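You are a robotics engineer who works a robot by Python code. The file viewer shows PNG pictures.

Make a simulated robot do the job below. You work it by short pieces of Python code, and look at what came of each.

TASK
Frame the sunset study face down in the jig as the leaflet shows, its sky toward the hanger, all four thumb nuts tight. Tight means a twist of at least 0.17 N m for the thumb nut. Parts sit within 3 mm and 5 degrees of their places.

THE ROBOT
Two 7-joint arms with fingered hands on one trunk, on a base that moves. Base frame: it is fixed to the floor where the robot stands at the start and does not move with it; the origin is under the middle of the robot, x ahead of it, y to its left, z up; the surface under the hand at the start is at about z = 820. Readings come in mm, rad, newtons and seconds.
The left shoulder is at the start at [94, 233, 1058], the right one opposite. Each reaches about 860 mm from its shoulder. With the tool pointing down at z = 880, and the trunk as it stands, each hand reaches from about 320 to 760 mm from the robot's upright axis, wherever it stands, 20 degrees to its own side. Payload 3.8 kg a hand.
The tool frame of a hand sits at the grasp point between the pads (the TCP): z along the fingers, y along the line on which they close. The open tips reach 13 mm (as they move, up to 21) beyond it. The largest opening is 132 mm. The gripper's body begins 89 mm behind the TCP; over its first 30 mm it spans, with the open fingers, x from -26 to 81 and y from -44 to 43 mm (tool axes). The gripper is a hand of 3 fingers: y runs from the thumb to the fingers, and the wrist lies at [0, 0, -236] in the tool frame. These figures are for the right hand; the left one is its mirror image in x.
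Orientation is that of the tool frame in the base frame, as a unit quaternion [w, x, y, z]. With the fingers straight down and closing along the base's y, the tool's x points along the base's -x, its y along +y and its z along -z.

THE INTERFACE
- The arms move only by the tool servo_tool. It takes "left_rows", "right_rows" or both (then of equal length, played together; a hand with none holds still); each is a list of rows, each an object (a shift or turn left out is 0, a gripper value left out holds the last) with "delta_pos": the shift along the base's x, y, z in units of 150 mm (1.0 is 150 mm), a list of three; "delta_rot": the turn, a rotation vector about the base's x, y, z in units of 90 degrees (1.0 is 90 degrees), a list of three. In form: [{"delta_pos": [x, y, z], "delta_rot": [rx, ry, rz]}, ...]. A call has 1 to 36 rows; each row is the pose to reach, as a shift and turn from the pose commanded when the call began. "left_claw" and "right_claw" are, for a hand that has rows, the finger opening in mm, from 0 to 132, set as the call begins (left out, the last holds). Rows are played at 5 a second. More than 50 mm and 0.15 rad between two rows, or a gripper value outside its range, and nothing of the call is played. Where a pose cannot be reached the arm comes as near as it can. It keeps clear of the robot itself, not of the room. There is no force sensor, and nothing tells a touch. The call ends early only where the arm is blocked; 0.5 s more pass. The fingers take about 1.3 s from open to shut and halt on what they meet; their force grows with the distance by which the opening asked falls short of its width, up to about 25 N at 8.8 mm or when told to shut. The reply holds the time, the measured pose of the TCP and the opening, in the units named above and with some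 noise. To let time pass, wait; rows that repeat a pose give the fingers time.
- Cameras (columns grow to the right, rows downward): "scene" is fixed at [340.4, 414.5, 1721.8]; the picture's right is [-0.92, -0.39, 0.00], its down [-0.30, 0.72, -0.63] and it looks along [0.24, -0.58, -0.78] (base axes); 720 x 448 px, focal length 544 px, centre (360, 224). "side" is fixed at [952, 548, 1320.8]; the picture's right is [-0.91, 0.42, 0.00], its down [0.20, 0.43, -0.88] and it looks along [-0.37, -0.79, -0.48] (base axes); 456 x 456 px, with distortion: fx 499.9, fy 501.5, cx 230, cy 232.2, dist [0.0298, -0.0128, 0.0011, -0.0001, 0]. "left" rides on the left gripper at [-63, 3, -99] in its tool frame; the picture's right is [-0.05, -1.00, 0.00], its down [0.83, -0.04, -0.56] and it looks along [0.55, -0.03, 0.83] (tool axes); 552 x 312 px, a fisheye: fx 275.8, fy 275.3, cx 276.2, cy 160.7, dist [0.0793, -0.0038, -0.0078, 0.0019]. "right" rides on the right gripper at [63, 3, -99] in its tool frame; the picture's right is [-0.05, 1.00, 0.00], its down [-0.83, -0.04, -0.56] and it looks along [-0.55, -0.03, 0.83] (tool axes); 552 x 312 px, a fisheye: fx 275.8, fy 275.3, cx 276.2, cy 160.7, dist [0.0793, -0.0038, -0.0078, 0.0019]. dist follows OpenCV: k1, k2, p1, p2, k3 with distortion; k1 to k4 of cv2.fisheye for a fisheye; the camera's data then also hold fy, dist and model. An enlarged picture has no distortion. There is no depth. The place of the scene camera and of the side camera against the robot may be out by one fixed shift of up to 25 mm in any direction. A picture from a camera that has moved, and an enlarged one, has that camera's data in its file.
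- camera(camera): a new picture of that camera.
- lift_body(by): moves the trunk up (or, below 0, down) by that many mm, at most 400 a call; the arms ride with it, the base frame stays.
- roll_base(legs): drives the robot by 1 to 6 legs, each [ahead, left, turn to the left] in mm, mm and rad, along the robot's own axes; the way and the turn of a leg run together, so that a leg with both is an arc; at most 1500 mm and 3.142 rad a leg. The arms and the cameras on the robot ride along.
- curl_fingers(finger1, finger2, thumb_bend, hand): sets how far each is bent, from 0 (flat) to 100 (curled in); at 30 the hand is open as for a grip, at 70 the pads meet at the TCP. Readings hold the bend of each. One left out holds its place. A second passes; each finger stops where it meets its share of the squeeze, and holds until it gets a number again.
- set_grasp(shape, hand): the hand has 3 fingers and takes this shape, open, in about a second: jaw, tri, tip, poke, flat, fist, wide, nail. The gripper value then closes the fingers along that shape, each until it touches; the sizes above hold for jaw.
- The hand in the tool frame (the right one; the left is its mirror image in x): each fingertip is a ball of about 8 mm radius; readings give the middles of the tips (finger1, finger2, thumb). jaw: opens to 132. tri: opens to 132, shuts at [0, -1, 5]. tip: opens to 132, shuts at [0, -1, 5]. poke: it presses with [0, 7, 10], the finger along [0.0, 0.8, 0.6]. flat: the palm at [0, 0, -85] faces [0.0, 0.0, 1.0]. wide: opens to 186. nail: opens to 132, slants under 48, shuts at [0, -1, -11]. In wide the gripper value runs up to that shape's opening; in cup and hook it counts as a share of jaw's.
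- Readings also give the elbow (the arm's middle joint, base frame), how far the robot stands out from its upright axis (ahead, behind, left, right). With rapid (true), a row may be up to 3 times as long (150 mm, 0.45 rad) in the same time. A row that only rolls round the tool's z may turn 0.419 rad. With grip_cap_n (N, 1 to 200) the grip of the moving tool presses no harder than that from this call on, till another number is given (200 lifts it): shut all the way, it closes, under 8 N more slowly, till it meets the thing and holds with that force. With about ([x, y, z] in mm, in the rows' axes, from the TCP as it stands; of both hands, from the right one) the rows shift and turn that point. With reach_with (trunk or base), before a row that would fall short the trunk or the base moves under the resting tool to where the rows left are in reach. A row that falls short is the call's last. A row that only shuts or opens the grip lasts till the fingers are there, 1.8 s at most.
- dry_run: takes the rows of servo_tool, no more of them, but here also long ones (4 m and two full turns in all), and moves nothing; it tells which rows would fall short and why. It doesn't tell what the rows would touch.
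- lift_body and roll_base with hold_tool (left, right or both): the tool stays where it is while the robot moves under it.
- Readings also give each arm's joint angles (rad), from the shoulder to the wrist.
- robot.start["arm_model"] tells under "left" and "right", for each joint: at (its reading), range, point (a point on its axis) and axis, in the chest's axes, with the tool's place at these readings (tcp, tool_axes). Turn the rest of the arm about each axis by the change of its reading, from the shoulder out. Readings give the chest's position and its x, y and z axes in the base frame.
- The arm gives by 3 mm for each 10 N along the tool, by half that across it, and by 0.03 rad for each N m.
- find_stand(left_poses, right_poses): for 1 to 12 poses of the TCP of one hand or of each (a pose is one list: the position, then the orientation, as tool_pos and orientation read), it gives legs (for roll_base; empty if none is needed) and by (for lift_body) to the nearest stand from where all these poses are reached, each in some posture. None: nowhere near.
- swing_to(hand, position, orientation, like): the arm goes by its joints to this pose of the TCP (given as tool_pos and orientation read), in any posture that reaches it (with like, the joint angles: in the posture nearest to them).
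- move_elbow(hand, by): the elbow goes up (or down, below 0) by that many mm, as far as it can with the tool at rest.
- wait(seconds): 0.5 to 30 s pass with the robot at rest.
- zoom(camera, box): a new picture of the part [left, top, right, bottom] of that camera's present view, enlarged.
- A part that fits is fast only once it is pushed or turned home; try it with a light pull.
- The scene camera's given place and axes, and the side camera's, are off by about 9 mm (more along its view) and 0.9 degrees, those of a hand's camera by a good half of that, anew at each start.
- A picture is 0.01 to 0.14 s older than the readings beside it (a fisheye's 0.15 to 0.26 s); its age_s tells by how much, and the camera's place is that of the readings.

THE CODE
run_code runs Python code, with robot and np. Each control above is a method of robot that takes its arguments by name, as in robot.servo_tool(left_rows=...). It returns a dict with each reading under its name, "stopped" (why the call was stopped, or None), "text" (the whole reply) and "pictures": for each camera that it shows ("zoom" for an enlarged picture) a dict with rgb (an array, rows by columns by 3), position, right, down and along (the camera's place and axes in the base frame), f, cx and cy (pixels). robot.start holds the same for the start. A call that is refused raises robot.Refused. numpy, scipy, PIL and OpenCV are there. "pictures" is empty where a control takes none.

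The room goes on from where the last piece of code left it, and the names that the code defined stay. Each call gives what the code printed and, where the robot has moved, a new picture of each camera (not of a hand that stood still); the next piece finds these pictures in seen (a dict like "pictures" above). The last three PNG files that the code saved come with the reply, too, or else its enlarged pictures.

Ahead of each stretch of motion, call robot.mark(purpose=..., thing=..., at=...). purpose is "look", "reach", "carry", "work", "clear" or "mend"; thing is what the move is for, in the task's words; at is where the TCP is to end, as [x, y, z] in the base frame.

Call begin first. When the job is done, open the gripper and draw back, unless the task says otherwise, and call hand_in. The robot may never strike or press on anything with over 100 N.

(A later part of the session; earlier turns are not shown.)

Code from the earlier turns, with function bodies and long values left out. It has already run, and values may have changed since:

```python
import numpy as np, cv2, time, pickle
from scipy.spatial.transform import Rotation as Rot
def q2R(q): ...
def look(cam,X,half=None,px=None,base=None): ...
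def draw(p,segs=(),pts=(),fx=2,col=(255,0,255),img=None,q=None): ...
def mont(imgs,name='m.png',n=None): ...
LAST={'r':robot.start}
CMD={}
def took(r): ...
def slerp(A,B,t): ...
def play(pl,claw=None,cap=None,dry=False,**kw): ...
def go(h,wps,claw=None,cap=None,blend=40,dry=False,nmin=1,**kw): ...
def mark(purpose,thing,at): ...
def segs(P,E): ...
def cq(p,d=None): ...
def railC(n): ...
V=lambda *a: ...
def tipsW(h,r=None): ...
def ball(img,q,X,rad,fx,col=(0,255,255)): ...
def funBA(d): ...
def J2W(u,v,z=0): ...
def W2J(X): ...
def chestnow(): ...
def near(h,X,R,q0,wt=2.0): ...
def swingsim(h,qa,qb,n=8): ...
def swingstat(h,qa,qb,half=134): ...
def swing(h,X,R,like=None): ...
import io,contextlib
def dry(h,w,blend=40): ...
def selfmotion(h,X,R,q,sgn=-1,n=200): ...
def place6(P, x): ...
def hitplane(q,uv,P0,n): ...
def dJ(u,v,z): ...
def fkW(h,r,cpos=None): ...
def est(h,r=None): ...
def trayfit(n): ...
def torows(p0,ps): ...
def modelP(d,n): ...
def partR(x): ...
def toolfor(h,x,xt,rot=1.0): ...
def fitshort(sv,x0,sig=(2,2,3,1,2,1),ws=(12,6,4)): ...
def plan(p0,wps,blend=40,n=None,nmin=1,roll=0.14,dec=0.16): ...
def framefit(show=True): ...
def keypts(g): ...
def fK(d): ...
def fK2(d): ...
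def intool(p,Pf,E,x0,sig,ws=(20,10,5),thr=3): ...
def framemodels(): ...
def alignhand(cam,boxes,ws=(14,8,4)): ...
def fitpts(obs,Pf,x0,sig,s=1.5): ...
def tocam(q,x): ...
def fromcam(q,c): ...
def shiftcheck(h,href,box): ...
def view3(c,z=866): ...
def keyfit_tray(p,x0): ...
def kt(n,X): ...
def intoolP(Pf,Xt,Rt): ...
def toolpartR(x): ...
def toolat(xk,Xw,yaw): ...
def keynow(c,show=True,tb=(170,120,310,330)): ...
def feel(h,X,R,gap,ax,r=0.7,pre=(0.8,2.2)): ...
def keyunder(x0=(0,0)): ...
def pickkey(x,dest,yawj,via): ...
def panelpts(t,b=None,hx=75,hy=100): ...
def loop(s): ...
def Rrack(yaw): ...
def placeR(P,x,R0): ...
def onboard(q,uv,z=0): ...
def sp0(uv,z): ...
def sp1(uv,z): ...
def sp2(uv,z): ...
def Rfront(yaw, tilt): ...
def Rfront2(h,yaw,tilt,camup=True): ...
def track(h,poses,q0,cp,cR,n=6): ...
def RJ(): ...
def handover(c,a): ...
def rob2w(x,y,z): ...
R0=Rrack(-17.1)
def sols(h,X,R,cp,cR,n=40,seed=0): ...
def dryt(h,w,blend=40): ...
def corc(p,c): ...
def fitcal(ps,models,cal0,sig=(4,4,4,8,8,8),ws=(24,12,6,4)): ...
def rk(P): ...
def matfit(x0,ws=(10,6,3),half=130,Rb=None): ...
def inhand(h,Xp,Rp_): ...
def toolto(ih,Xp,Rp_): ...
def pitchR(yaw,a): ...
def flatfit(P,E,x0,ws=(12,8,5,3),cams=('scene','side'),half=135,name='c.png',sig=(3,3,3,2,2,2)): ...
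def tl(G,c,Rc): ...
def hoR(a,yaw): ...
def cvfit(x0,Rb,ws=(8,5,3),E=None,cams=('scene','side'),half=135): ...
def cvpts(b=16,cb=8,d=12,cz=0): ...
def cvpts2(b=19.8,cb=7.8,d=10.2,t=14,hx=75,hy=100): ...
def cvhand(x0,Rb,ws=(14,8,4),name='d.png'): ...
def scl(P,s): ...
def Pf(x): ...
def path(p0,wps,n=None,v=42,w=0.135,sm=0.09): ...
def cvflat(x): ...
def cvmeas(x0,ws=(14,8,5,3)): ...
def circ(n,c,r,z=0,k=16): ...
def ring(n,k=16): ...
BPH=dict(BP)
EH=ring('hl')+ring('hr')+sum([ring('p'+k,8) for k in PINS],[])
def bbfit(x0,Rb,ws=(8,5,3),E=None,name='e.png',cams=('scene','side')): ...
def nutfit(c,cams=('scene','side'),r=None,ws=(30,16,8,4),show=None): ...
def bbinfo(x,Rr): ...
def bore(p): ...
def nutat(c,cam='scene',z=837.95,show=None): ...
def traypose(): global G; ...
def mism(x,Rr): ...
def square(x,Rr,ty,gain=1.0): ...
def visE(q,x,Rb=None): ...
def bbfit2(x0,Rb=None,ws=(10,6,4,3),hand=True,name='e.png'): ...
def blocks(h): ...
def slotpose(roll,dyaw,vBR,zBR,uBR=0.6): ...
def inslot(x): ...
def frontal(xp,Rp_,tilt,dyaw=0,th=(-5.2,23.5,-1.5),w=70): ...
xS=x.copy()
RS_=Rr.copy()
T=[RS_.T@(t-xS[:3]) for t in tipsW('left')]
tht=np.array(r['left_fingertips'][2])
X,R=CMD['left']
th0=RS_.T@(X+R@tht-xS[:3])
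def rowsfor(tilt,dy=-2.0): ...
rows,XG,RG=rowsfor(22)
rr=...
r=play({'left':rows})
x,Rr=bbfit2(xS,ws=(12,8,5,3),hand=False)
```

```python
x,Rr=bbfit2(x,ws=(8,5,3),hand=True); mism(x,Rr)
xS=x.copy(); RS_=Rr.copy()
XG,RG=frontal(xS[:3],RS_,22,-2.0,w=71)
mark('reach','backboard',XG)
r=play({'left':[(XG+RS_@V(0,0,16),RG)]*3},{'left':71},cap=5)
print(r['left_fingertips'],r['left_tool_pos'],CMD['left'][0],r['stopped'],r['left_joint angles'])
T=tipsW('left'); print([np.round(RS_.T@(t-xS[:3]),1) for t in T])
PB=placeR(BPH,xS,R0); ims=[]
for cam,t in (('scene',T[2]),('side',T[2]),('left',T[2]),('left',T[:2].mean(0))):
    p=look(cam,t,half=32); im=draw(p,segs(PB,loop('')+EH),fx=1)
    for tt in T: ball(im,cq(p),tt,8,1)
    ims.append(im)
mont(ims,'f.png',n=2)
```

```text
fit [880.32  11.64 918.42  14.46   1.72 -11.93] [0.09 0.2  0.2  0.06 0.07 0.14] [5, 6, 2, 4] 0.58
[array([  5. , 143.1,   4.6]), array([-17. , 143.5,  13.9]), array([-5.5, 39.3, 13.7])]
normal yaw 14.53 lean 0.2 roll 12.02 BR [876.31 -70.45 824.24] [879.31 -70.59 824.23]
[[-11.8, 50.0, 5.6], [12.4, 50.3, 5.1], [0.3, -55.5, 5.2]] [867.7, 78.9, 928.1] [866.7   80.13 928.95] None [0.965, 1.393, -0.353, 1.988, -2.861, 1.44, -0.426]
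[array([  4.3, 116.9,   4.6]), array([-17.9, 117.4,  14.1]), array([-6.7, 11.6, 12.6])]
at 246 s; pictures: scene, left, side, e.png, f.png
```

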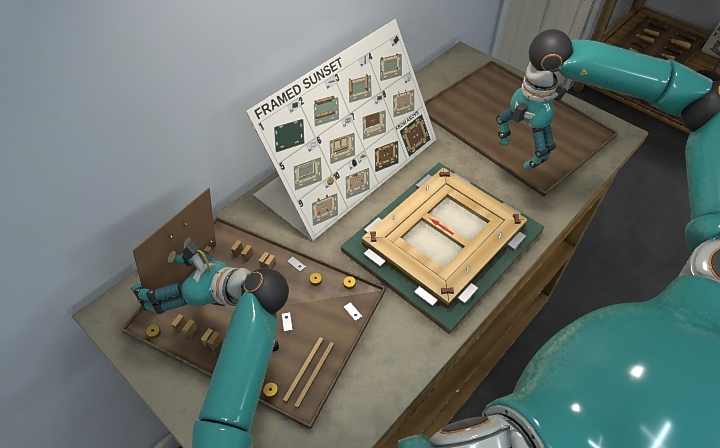

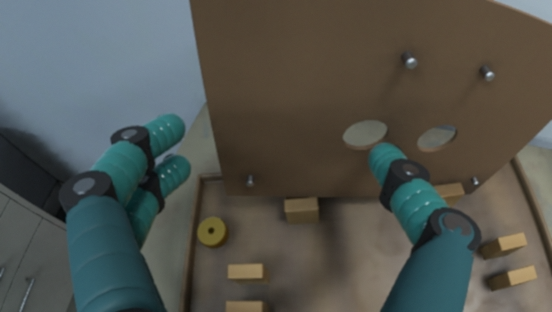

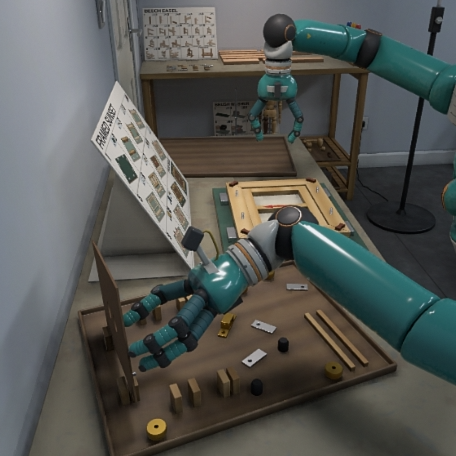

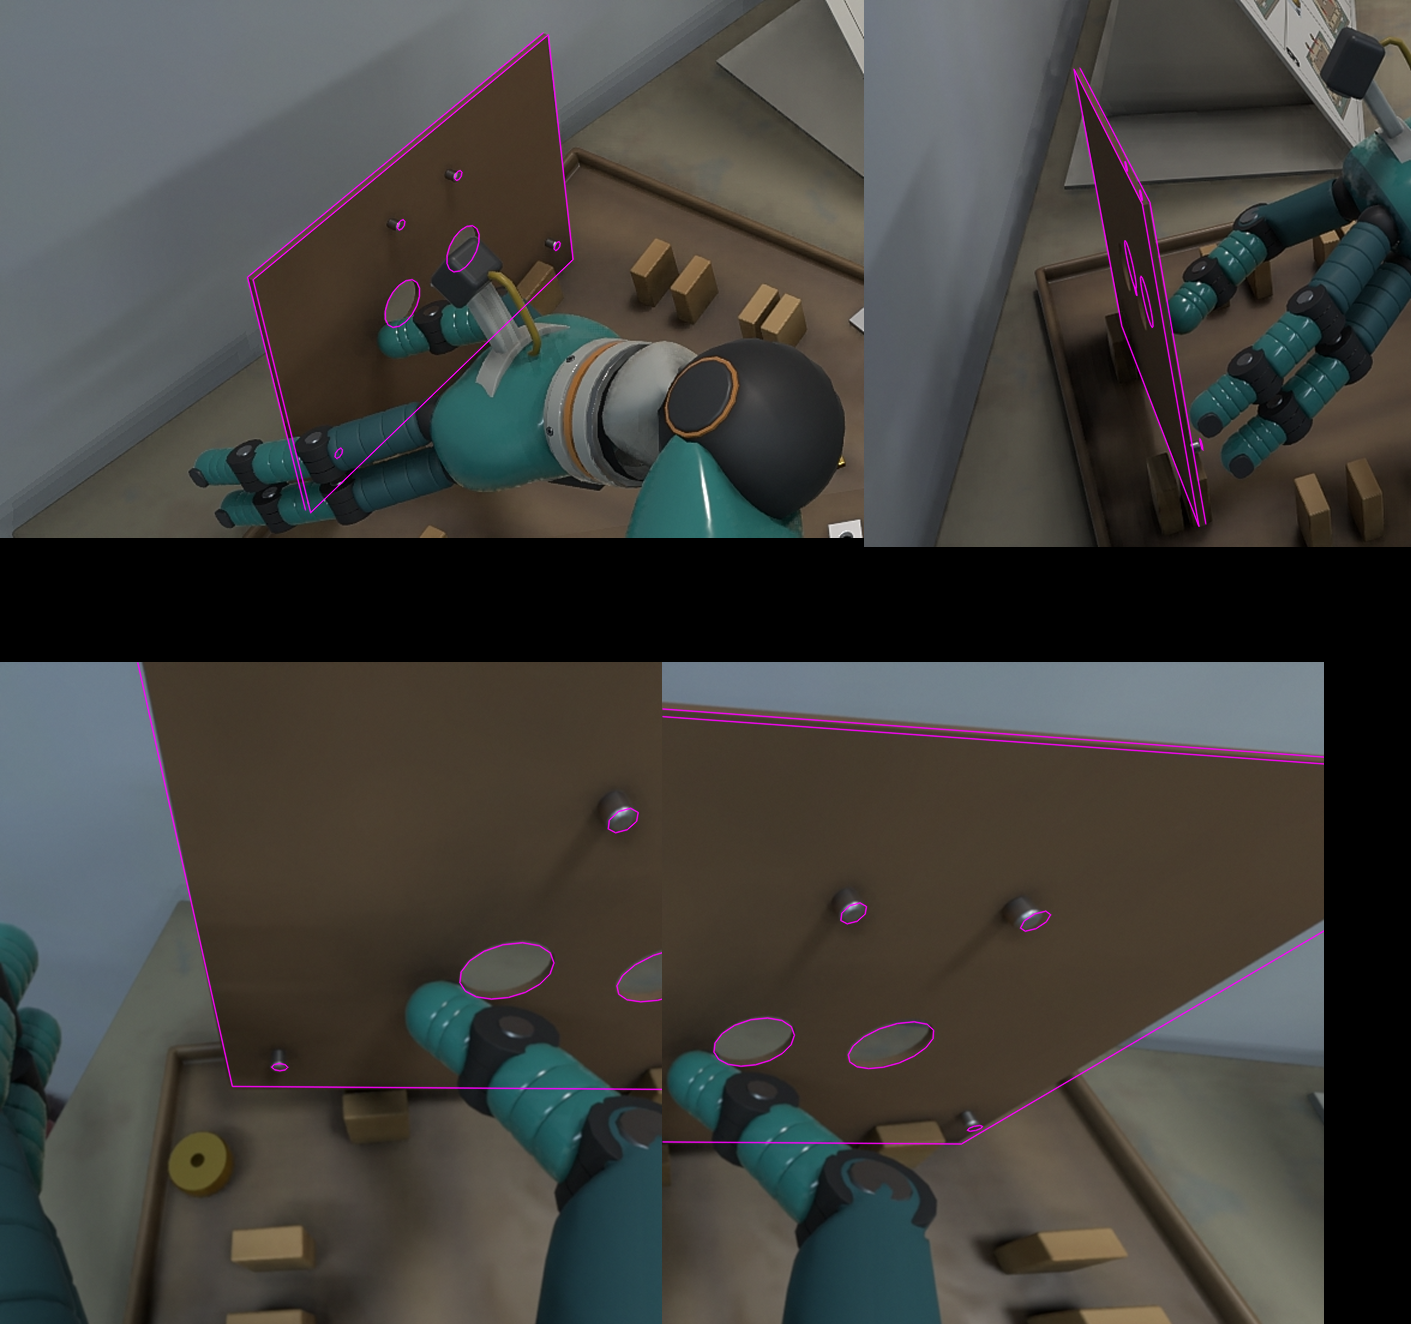

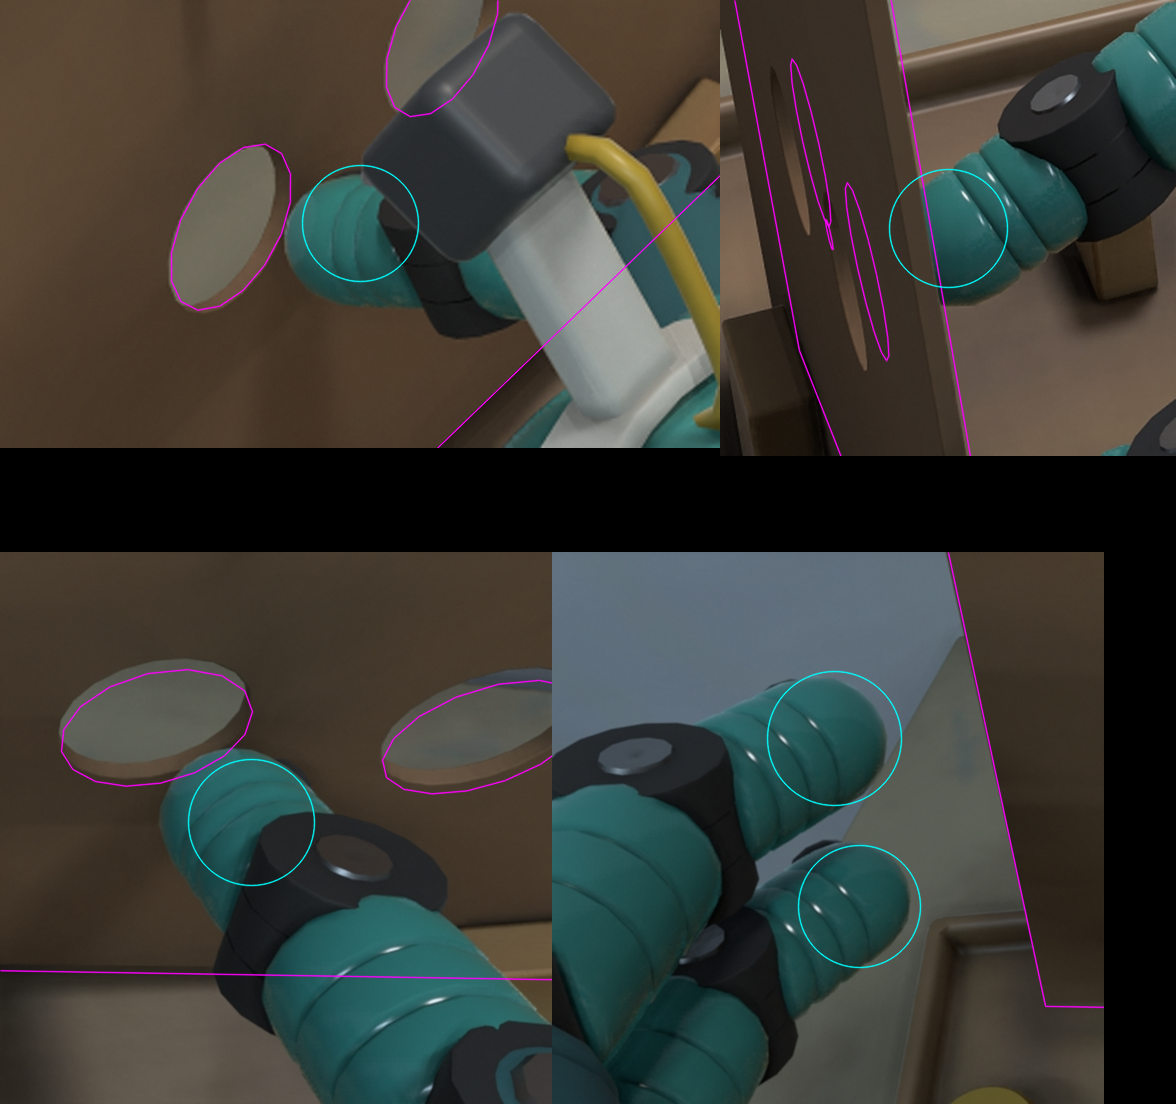

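```python
cp,cR=chestnow(); print(LAST['r']['left_elbow'],cp)
S=sols('left',XG,RG,cp,cR,n=60)
for m,q,el in sorted(S,key=lambda s:s[2][2]):
    if q[5]>0 and q[4]<0: print(round(m,2),np.round(q,2),el.round())
```

```text
[559.0, 362.8, 982.5] [ 111.5   27.6 1045.7]
0.01 [ 1.    1.4  -0.39  1.92 -2.85  1.39 -0.44] [560. 357. 985.]
0.02 [ 1.01  1.41 -0.4   1.92 -2.84  1.38 -0.43] [561. 357. 988.]
0.06 [ 1.11  1.5  -0.58  1.93 -2.8   1.35 -0.32] [ 563.  360. 1019.]
0.08 [ 1.17  1.53 -0.66  1.93 -2.79  1.34 -0.28] [ 564.  360. 1031.]
0.08 [ 1.17  1.53 -0.67  1.93 -2.78  1.33 -0.28] [ 564.  360. 1032.]
0.13 [ 1.81  1.66 -1.48  1.95 -2.73  1.24 -0.03] [ 565.  347. 1102.]
0.23 [-0.48  2.34  0.61  1.82 -2.6   1.05  0.27] [ 543.  301. 1177.]
0.06 [-0.3   2.5   0.3   1.83 -2.56  0.94  0.47] [ 531.  261. 1214.]
0.05 [-0.29  2.52  0.28  1.83 -2.56  0.93  0.49] [ 530.  258. 1216.]
at 246 s; pictures: none, as the robot has not moved
```

```python
r=took(robot.move_elbow(hand='left',by=80))
print(r['left_fingertips'],r['left_tool_pos'],CMD['left'][0],r['stopped'],r['left_joint angles'])
print(np.degrees(Rot.from_matrix(q2R(r['left_orientation'])@CMD['left'][1].T).as_rotvec()))
T=tipsW('left'); print([np.round(RS_.T@(t-xS[:3]),1) for t in T])
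def thumbview(xS):
    T=tipsW('left'); PB=placeR(BPH,xS,R0); ims=[]
    for cam,t in (('scene',T[2]),('side',T[:2].mean(0)),('left',T[2]),('left',T[:2].mean(0))):
        p=look(cam,t,half=32); im=draw(p,segs(PB,loop('')+EH),fx=1)
        for tt in T: ball(im,cq(p),tt,8,1)
        ims.append(im)
    mont(ims,'f.png',n=2)
thumbview(xS)
```

```text
[[-12.1, 42.9, 4.8], [12.0, 42.9, 4.6], [-0.5, -45.4, 4.7]] [867.6, 79.2, 928.6] [866.7   80.13 928.95] None [1.307, 1.607, -0.859, 2.007, -2.761, 1.354, -0.168]
[-0.03 -0.03  0.34]
[array([  5.3, 110.2,   5.5]), array([-16.9, 110.4,  14.8]), array([-5.3, 22.1, 12.5])]
at 247 s; pictures: scene, left, side, f.png
```

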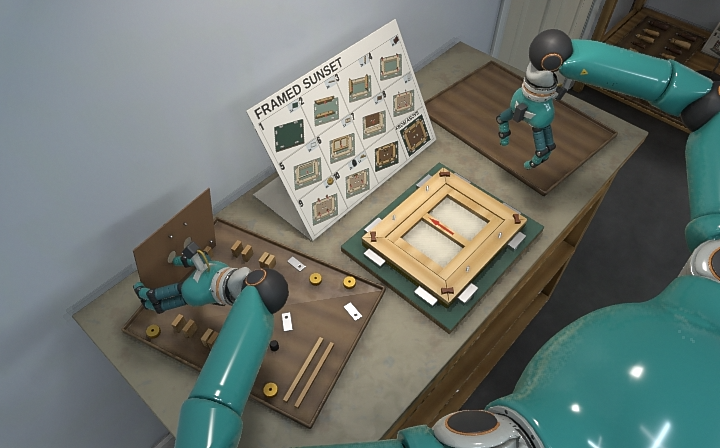

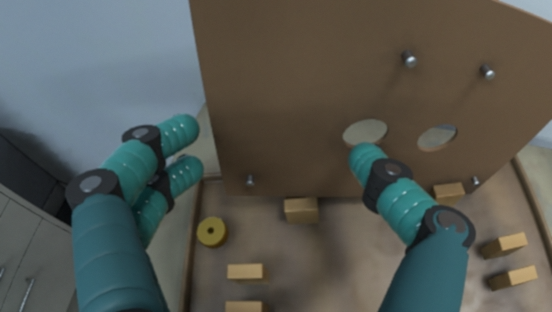

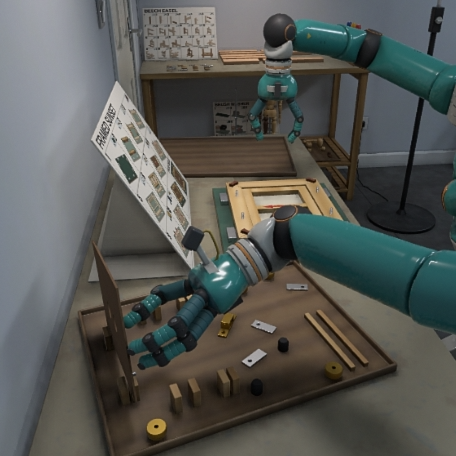

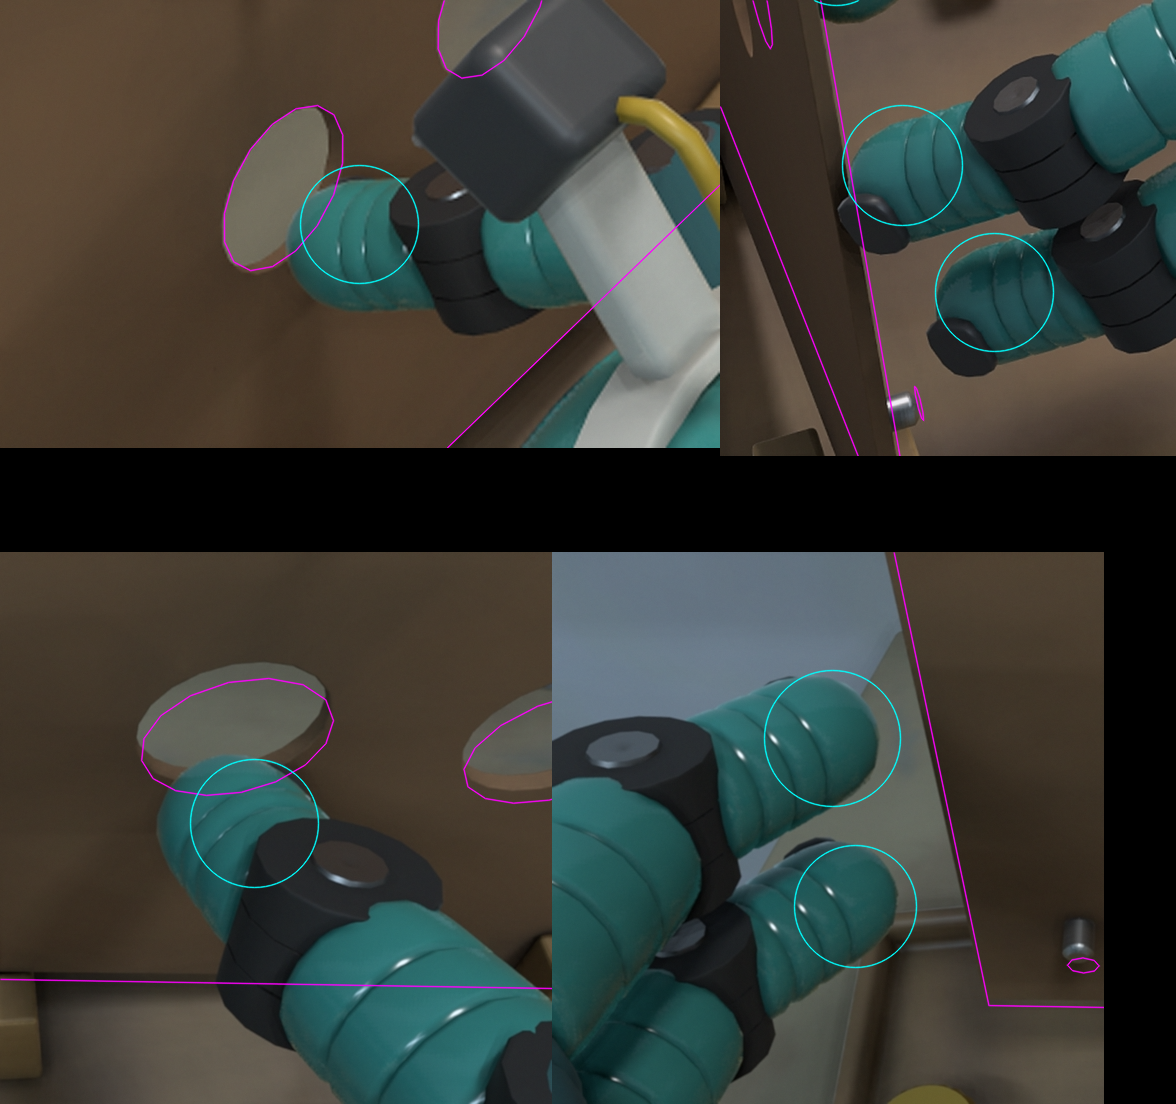

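```python
X,R=CMD['left']; X1=X+RS_@V(0.7,-0.2,-15.3)
mark('reach','backboard',X1)
r=go('left',[(X1,R,6)],nmin=3)
x,Rr=bbfit2(xS,ws=(8,5,3),hand=False); mism(x,Rr)
r=play({'left':[(X1,R)]*4},{'left':60},cap=6)
print(r['left_fingertips'],r['left_grip_width'],r['left_tool_pos'],X1,r['left_joint angles'])
x,Rr=bbfit2(x,ws=(8,5,3),hand=False); mism(x,Rr); inslot(x)
thumbview(x)
```

```text
fit [880.34  11.66 918.12  14.43   1.74 -11.9 ] [0.1  0.22 0.24 0.06 0.09 0.14] [4, 6] 0.48
[array([  6.6, 109.8,  -8.5]), array([-15.7, 110.1,   0.7]), array([-4.1, 21.7, -1.6])]
normal yaw 14.51 lean 0.22 roll 11.99 BR [876.25 -70.47 823.97] [879.25 -70.61 823.96]
[[-12.5, 36.7, 5.7], [12.1, 40.2, 5.3], [-0.5, -40.6, 3.7]] 60.9 [881.7, 78.3, 929.3] [881.97  79.1  929.54] [1.316, 1.587, -0.855, 1.948, -2.759, 1.319, -0.199]
fit [880.19  14.26 918.61  14.58   1.66 -11.93] [0.09 0.22 0.23 0.06 0.08 0.14] [4, 6] 0.38
[array([  6.6, 101.2, -10. ]), array([-16.1, 105. ,  -0.4]), array([-3.8, 24.2, -1. ])]
normal yaw 14.65 lean 0.12 roll 12.01 BR [876.48 -67.86 824.44] [879.48 -67.99 824.44]
BR [  0.1 -88.7 824.4] BL [ -3.  106.9 866.1] TL [  -2.2   75.7 1012.8] TR [   0.9 -119.9  971.2]
at 250 s; pictures: scene, left, side, e.png, f.png
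```

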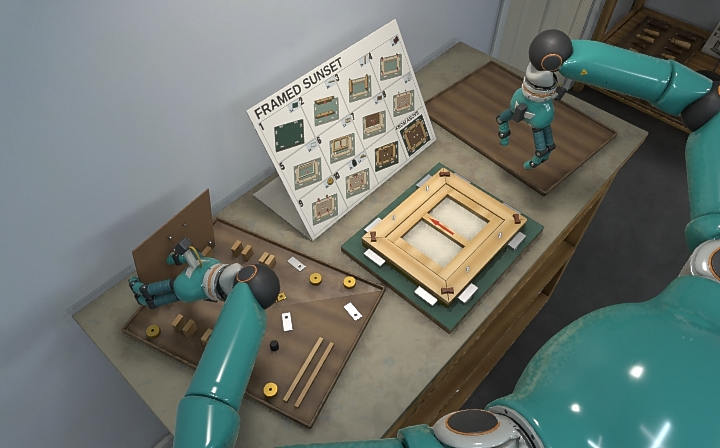

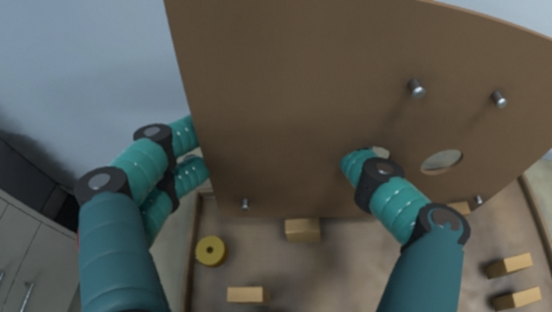

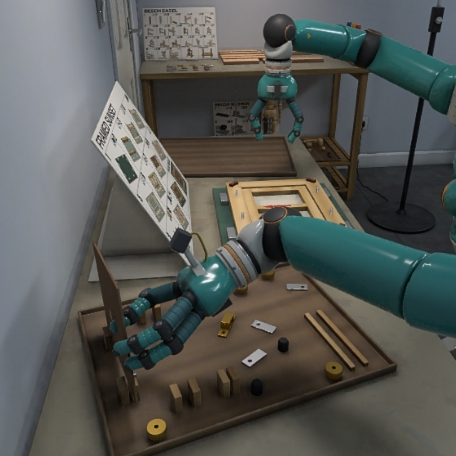

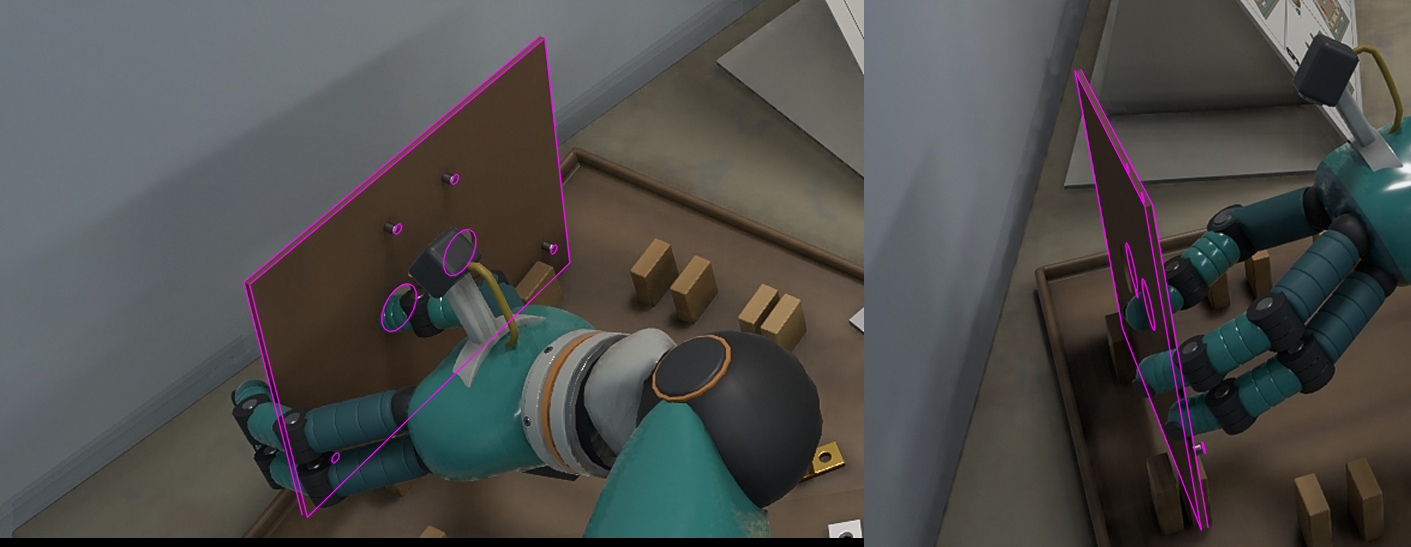

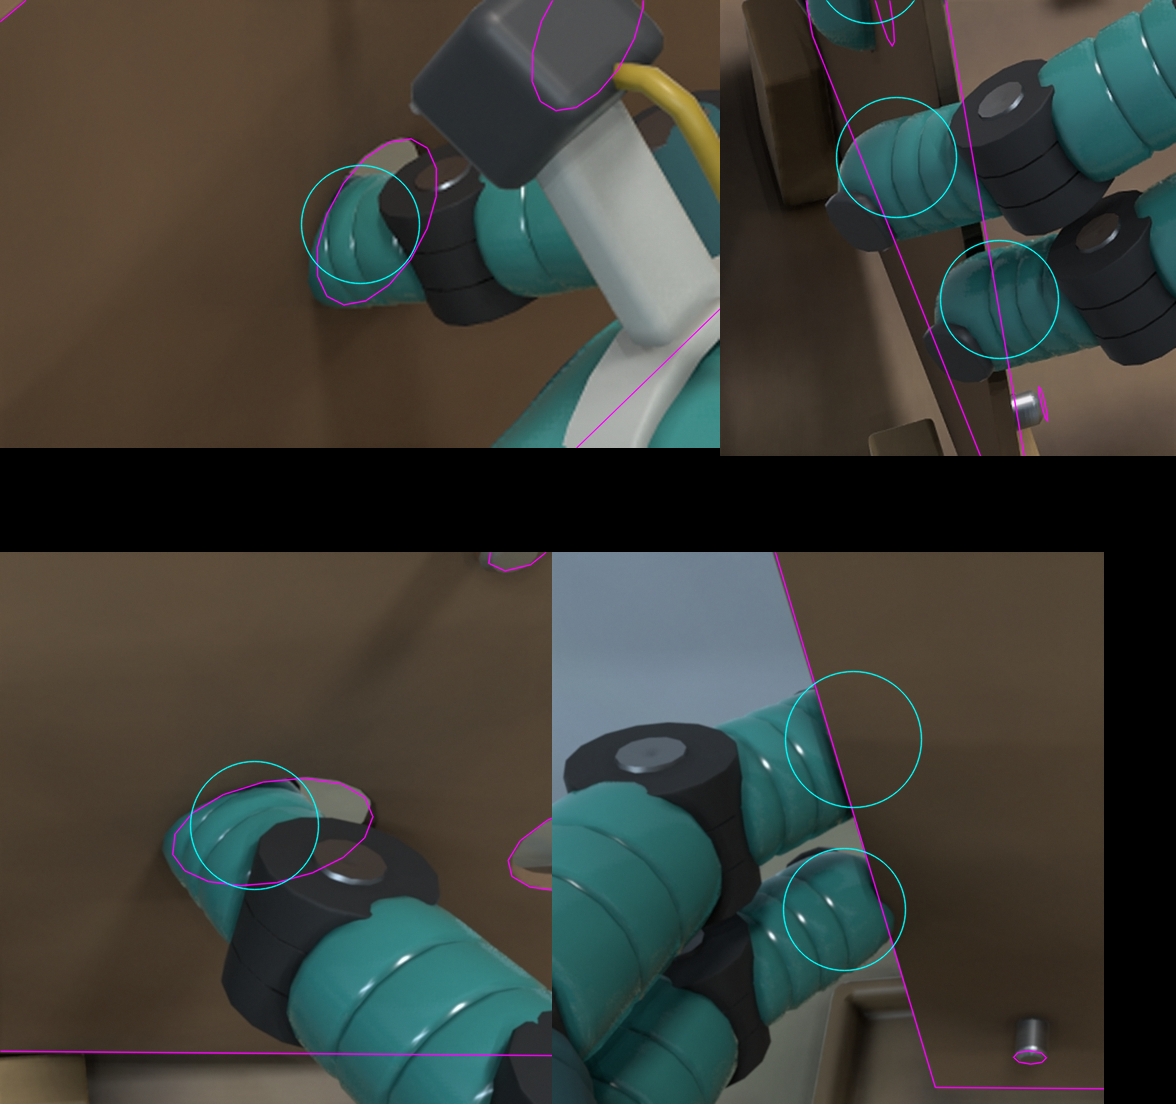

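```python
import inspect
ty=traypose()
x,Rr=bbfit2(x)
print(CMD['left'][0],LAST['r']['left_tool_pos'])
inslot(x)
```

```text
tray yaw 13.3 n4 [871.15 146.09 837.88] n1 [620.12 159.05 837.95]
fit [880.11  14.18 919.01  14.57   1.62 -11.77] [0.09 0.2  0.14 0.06 0.08 0.14] [4, 6, 2, 4] 0.5
[array([  6.5, 101.2, -10. ]), array([-16.2, 105.1,  -0.5]), array([-4.2, 24.2, -1.1])]
[881.97  79.1  929.54] [881.7, 78.3, 929.3]
BR [  0.  -89.1 825.1] BL [ -3.  106.7 866.1] TL [  -2.2   75.9 1012.9] TR [   0.8 -119.8  971.9]
at 250 s; pictures: e.png
```

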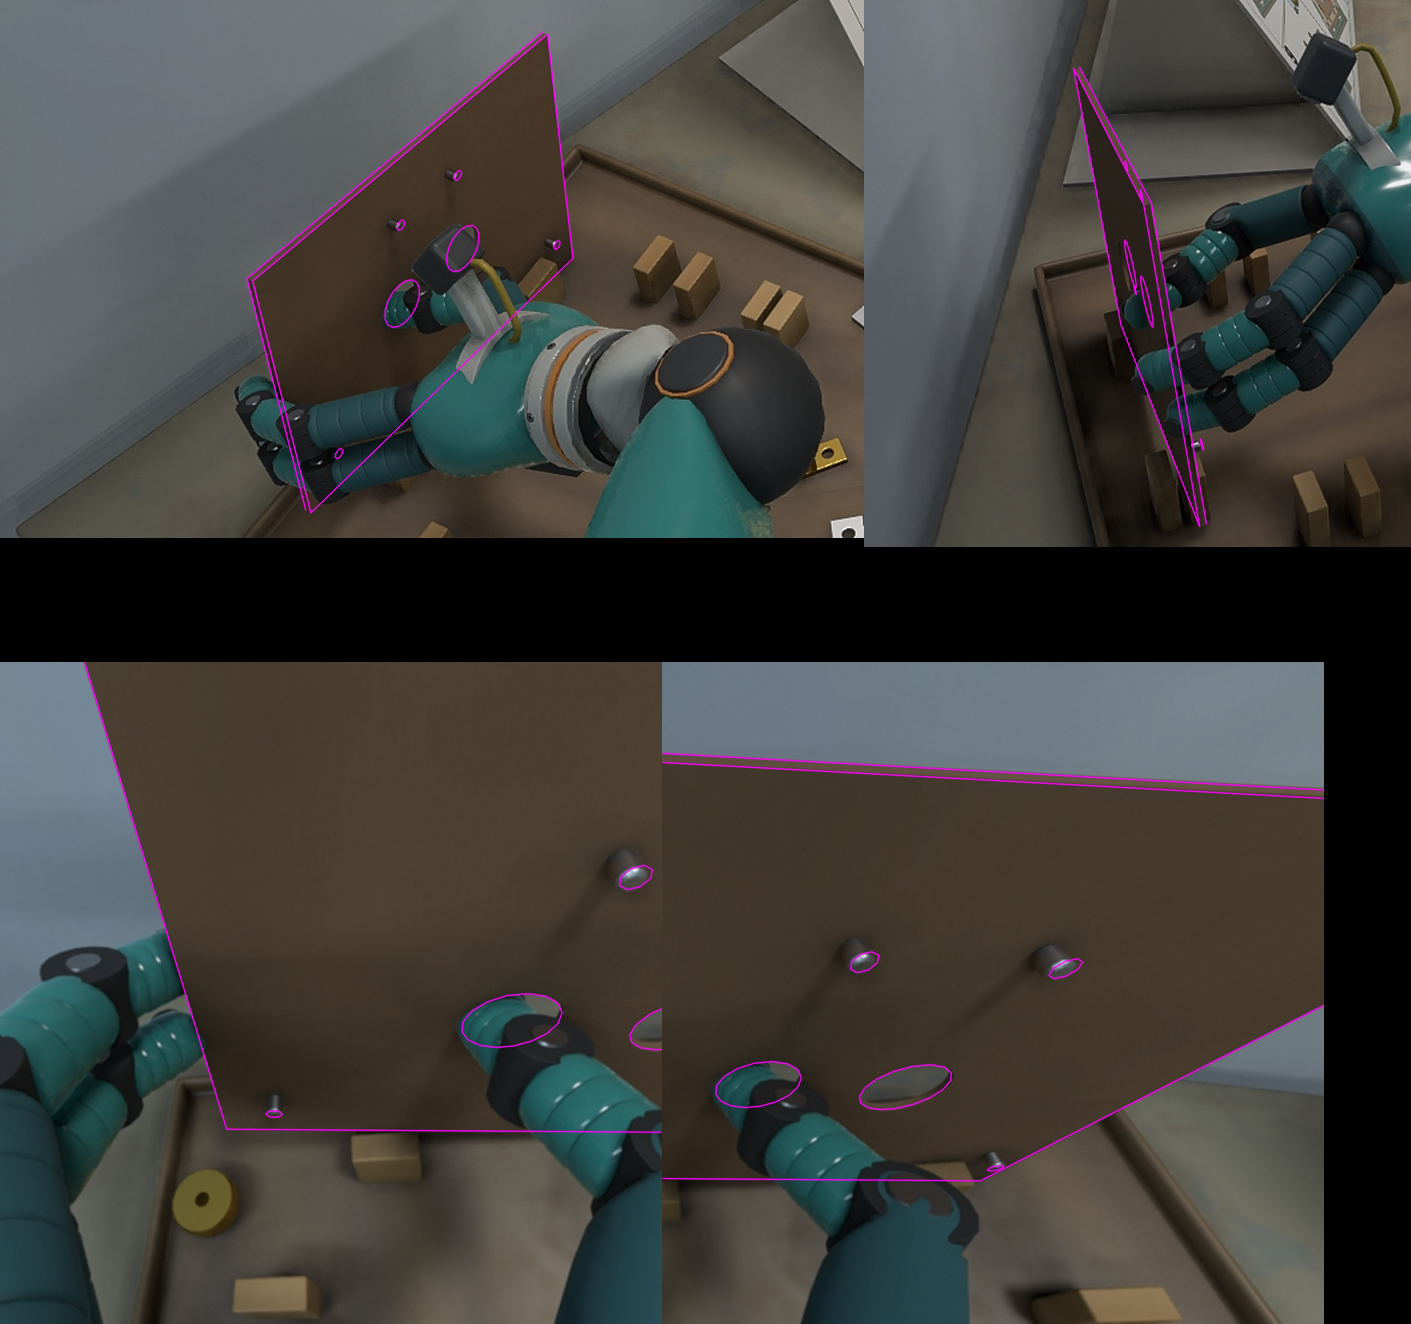

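```python
Xs,Rs_,xs=square(x,Rr,ty,0.8)
mark('carry','backboard',Xs+V(0,0,12))
r=go('left',[(Xs+V(0,0,12),Rs_,25)])
print(r['left_tool_pos'],r['left_grip_width'],r['left_fingertips'],r['stopped'])
ty=traypose()
xs[2]+=11
x,Rr=bbfit2(xs); inslot(x)
```

```text
[883.2, 76.7, 941.6] 60.9 [[-12.5, 36.7, 5.7], [12.1, 40.2, 5.3], [-0.5, -40.6, 3.7]] None
tray yaw 13.33 n4 [871.14 146.09 837.88] n1 [620.13 158.93 837.95]
fit [880.33  13.1  930.37  13.27   0.92 -12.44] [0.1  0.2  0.15 0.07 0.08 0.16] [4, 6, 2, 4] 0.65
[array([  6.4, 101. , -10. ]), array([-16.1, 104.7,  -0.2]), array([-3.5, 23.9, -1. ])]
BR [ -0.6 -89.2 835.6] BL [  0.6 106.1 878.7] TL [  -1.    73.8 1025.2] TR [  -2.2 -121.5  982.1]
at 251 s; pictures: scene, left, side, e.png
```

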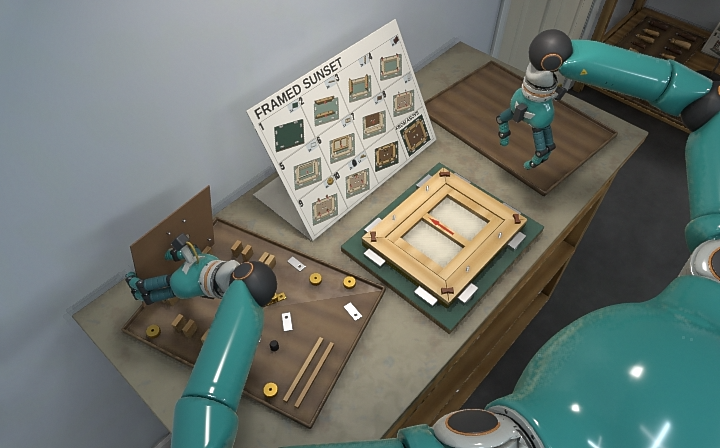

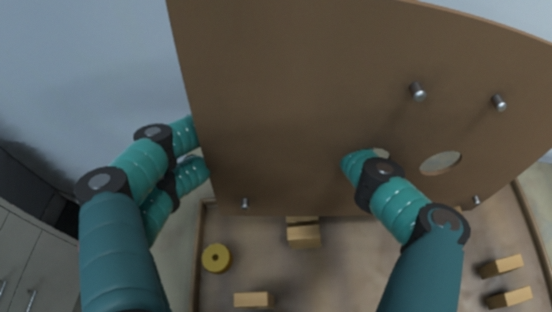

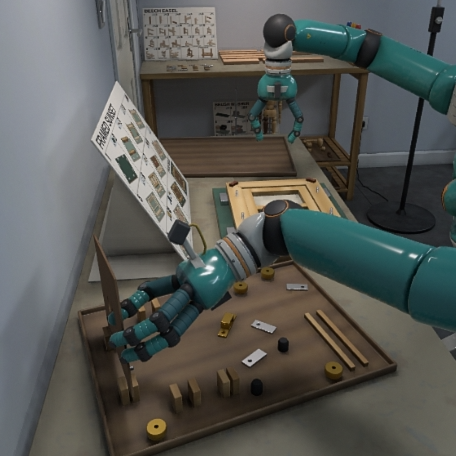

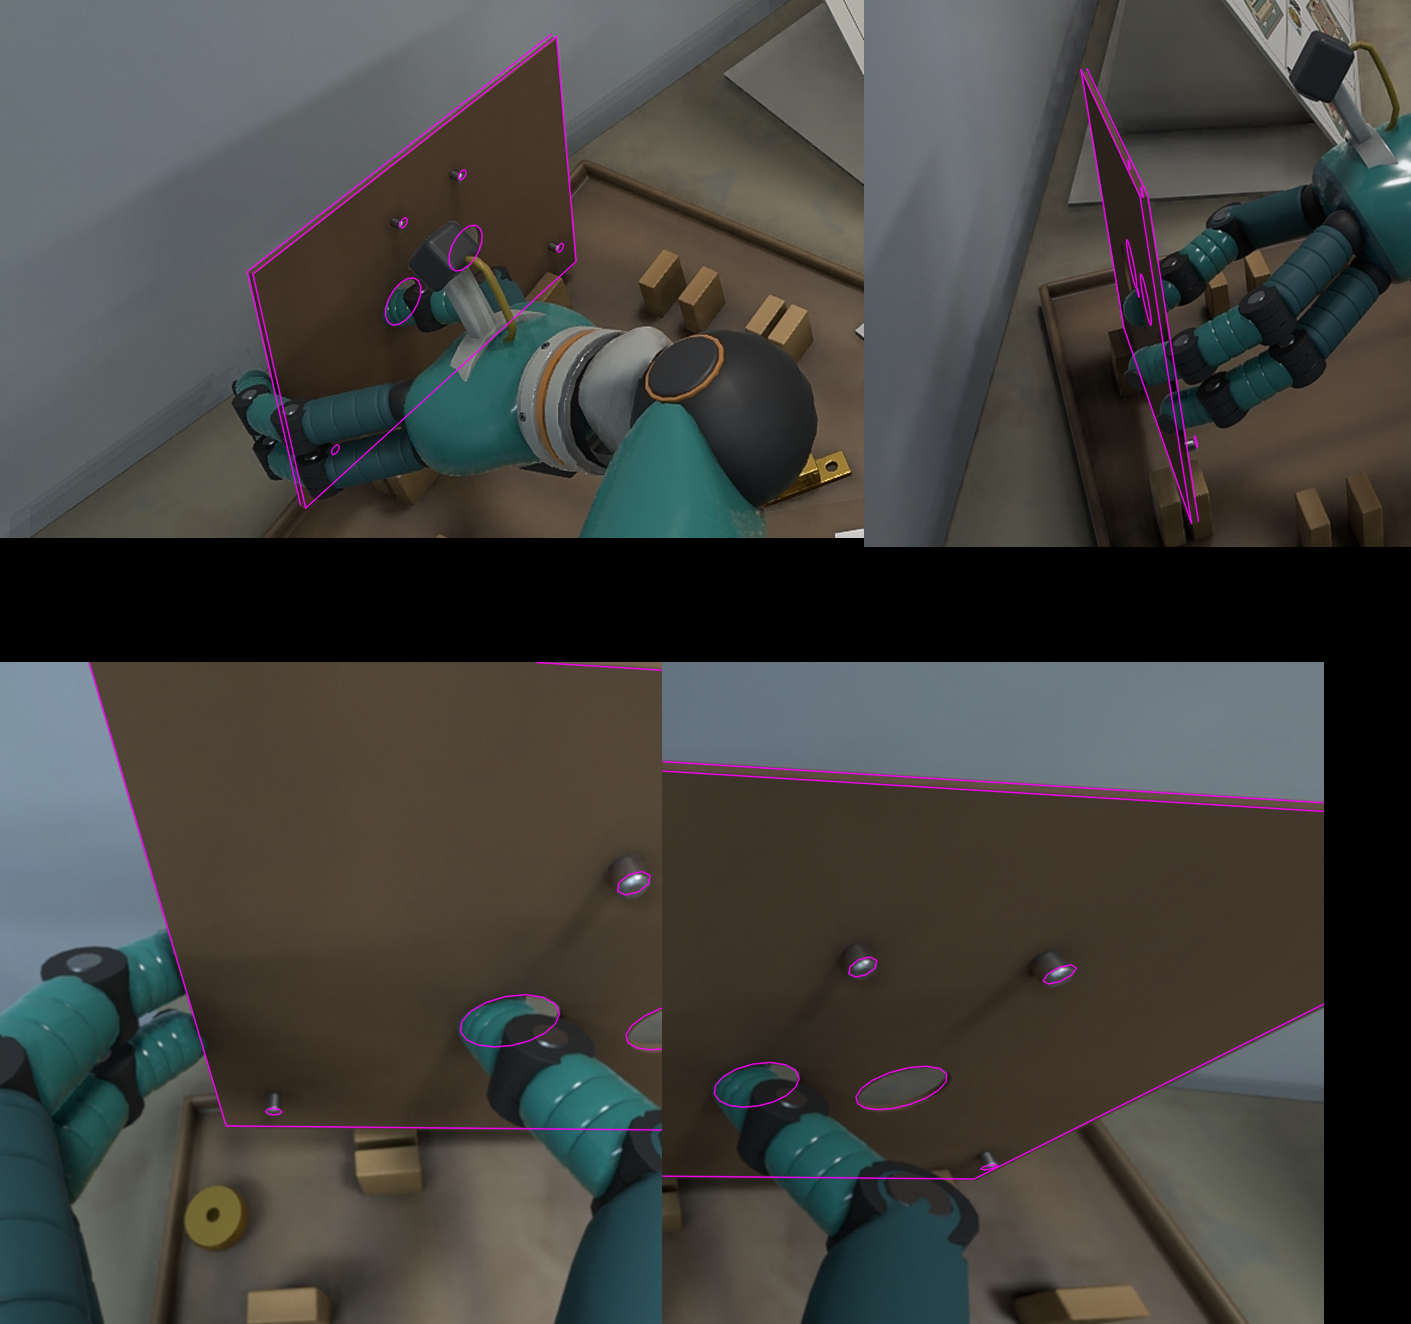

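```python
X,R=CMD['left']
mark('carry','backboard',X+V(0,0,38))
r=go('left',[(X+V(0,0,38),R,45)])
print(r['left_tool_pos'],r['left_grip_width'],r['left_fingertips'],r['stopped'],r['left_joint angles'])
ty=traypose()
xs=x.copy(); xs[2]+=38
x,Rr=bbfit2(xs); inslot(x)
ih=inhand('left',x[:3],Rr); print(ih)
```

```text
[881.5, 78.3, 979.0] 60.9 [[-12.5, 36.7, 5.7], [12.2, 39.3, 6.2], [-0.5, -40.6, 3.7]] None [1.381, 1.639, -0.801, 1.953, -2.648, 1.319, -0.305]
tray yaw 13.33 n4 [871.15 146.09 837.89] n1 [620.13 158.93 837.95]
fit [879.06  14.6  967.86  13.36  -2.79 -13.08] [0.1  0.19 0.12 0.07 0.09 0.12] [4, 6, 3, 3] 0.45
[array([  5.3, 100.9, -10.9]), array([-17. , 103.8,  -0.4]), array([-3.7, 23.9, -0.5])]
BR [  3.8 -87.5 873.1] BL [  3.2 107.7 916.8] TL [  -8.1   75.  1062.8] TR [  -7.5 -120.2 1019.1] (array([ -3.86, -64.55,   2.61]), array([[-0.89,  0.01,  0.45],
       [-0.01,  1.  , -0.04],
       [-0.45, -0.04, -0.89]]))
at 253 s; pictures: scene, left, side, e.png
```

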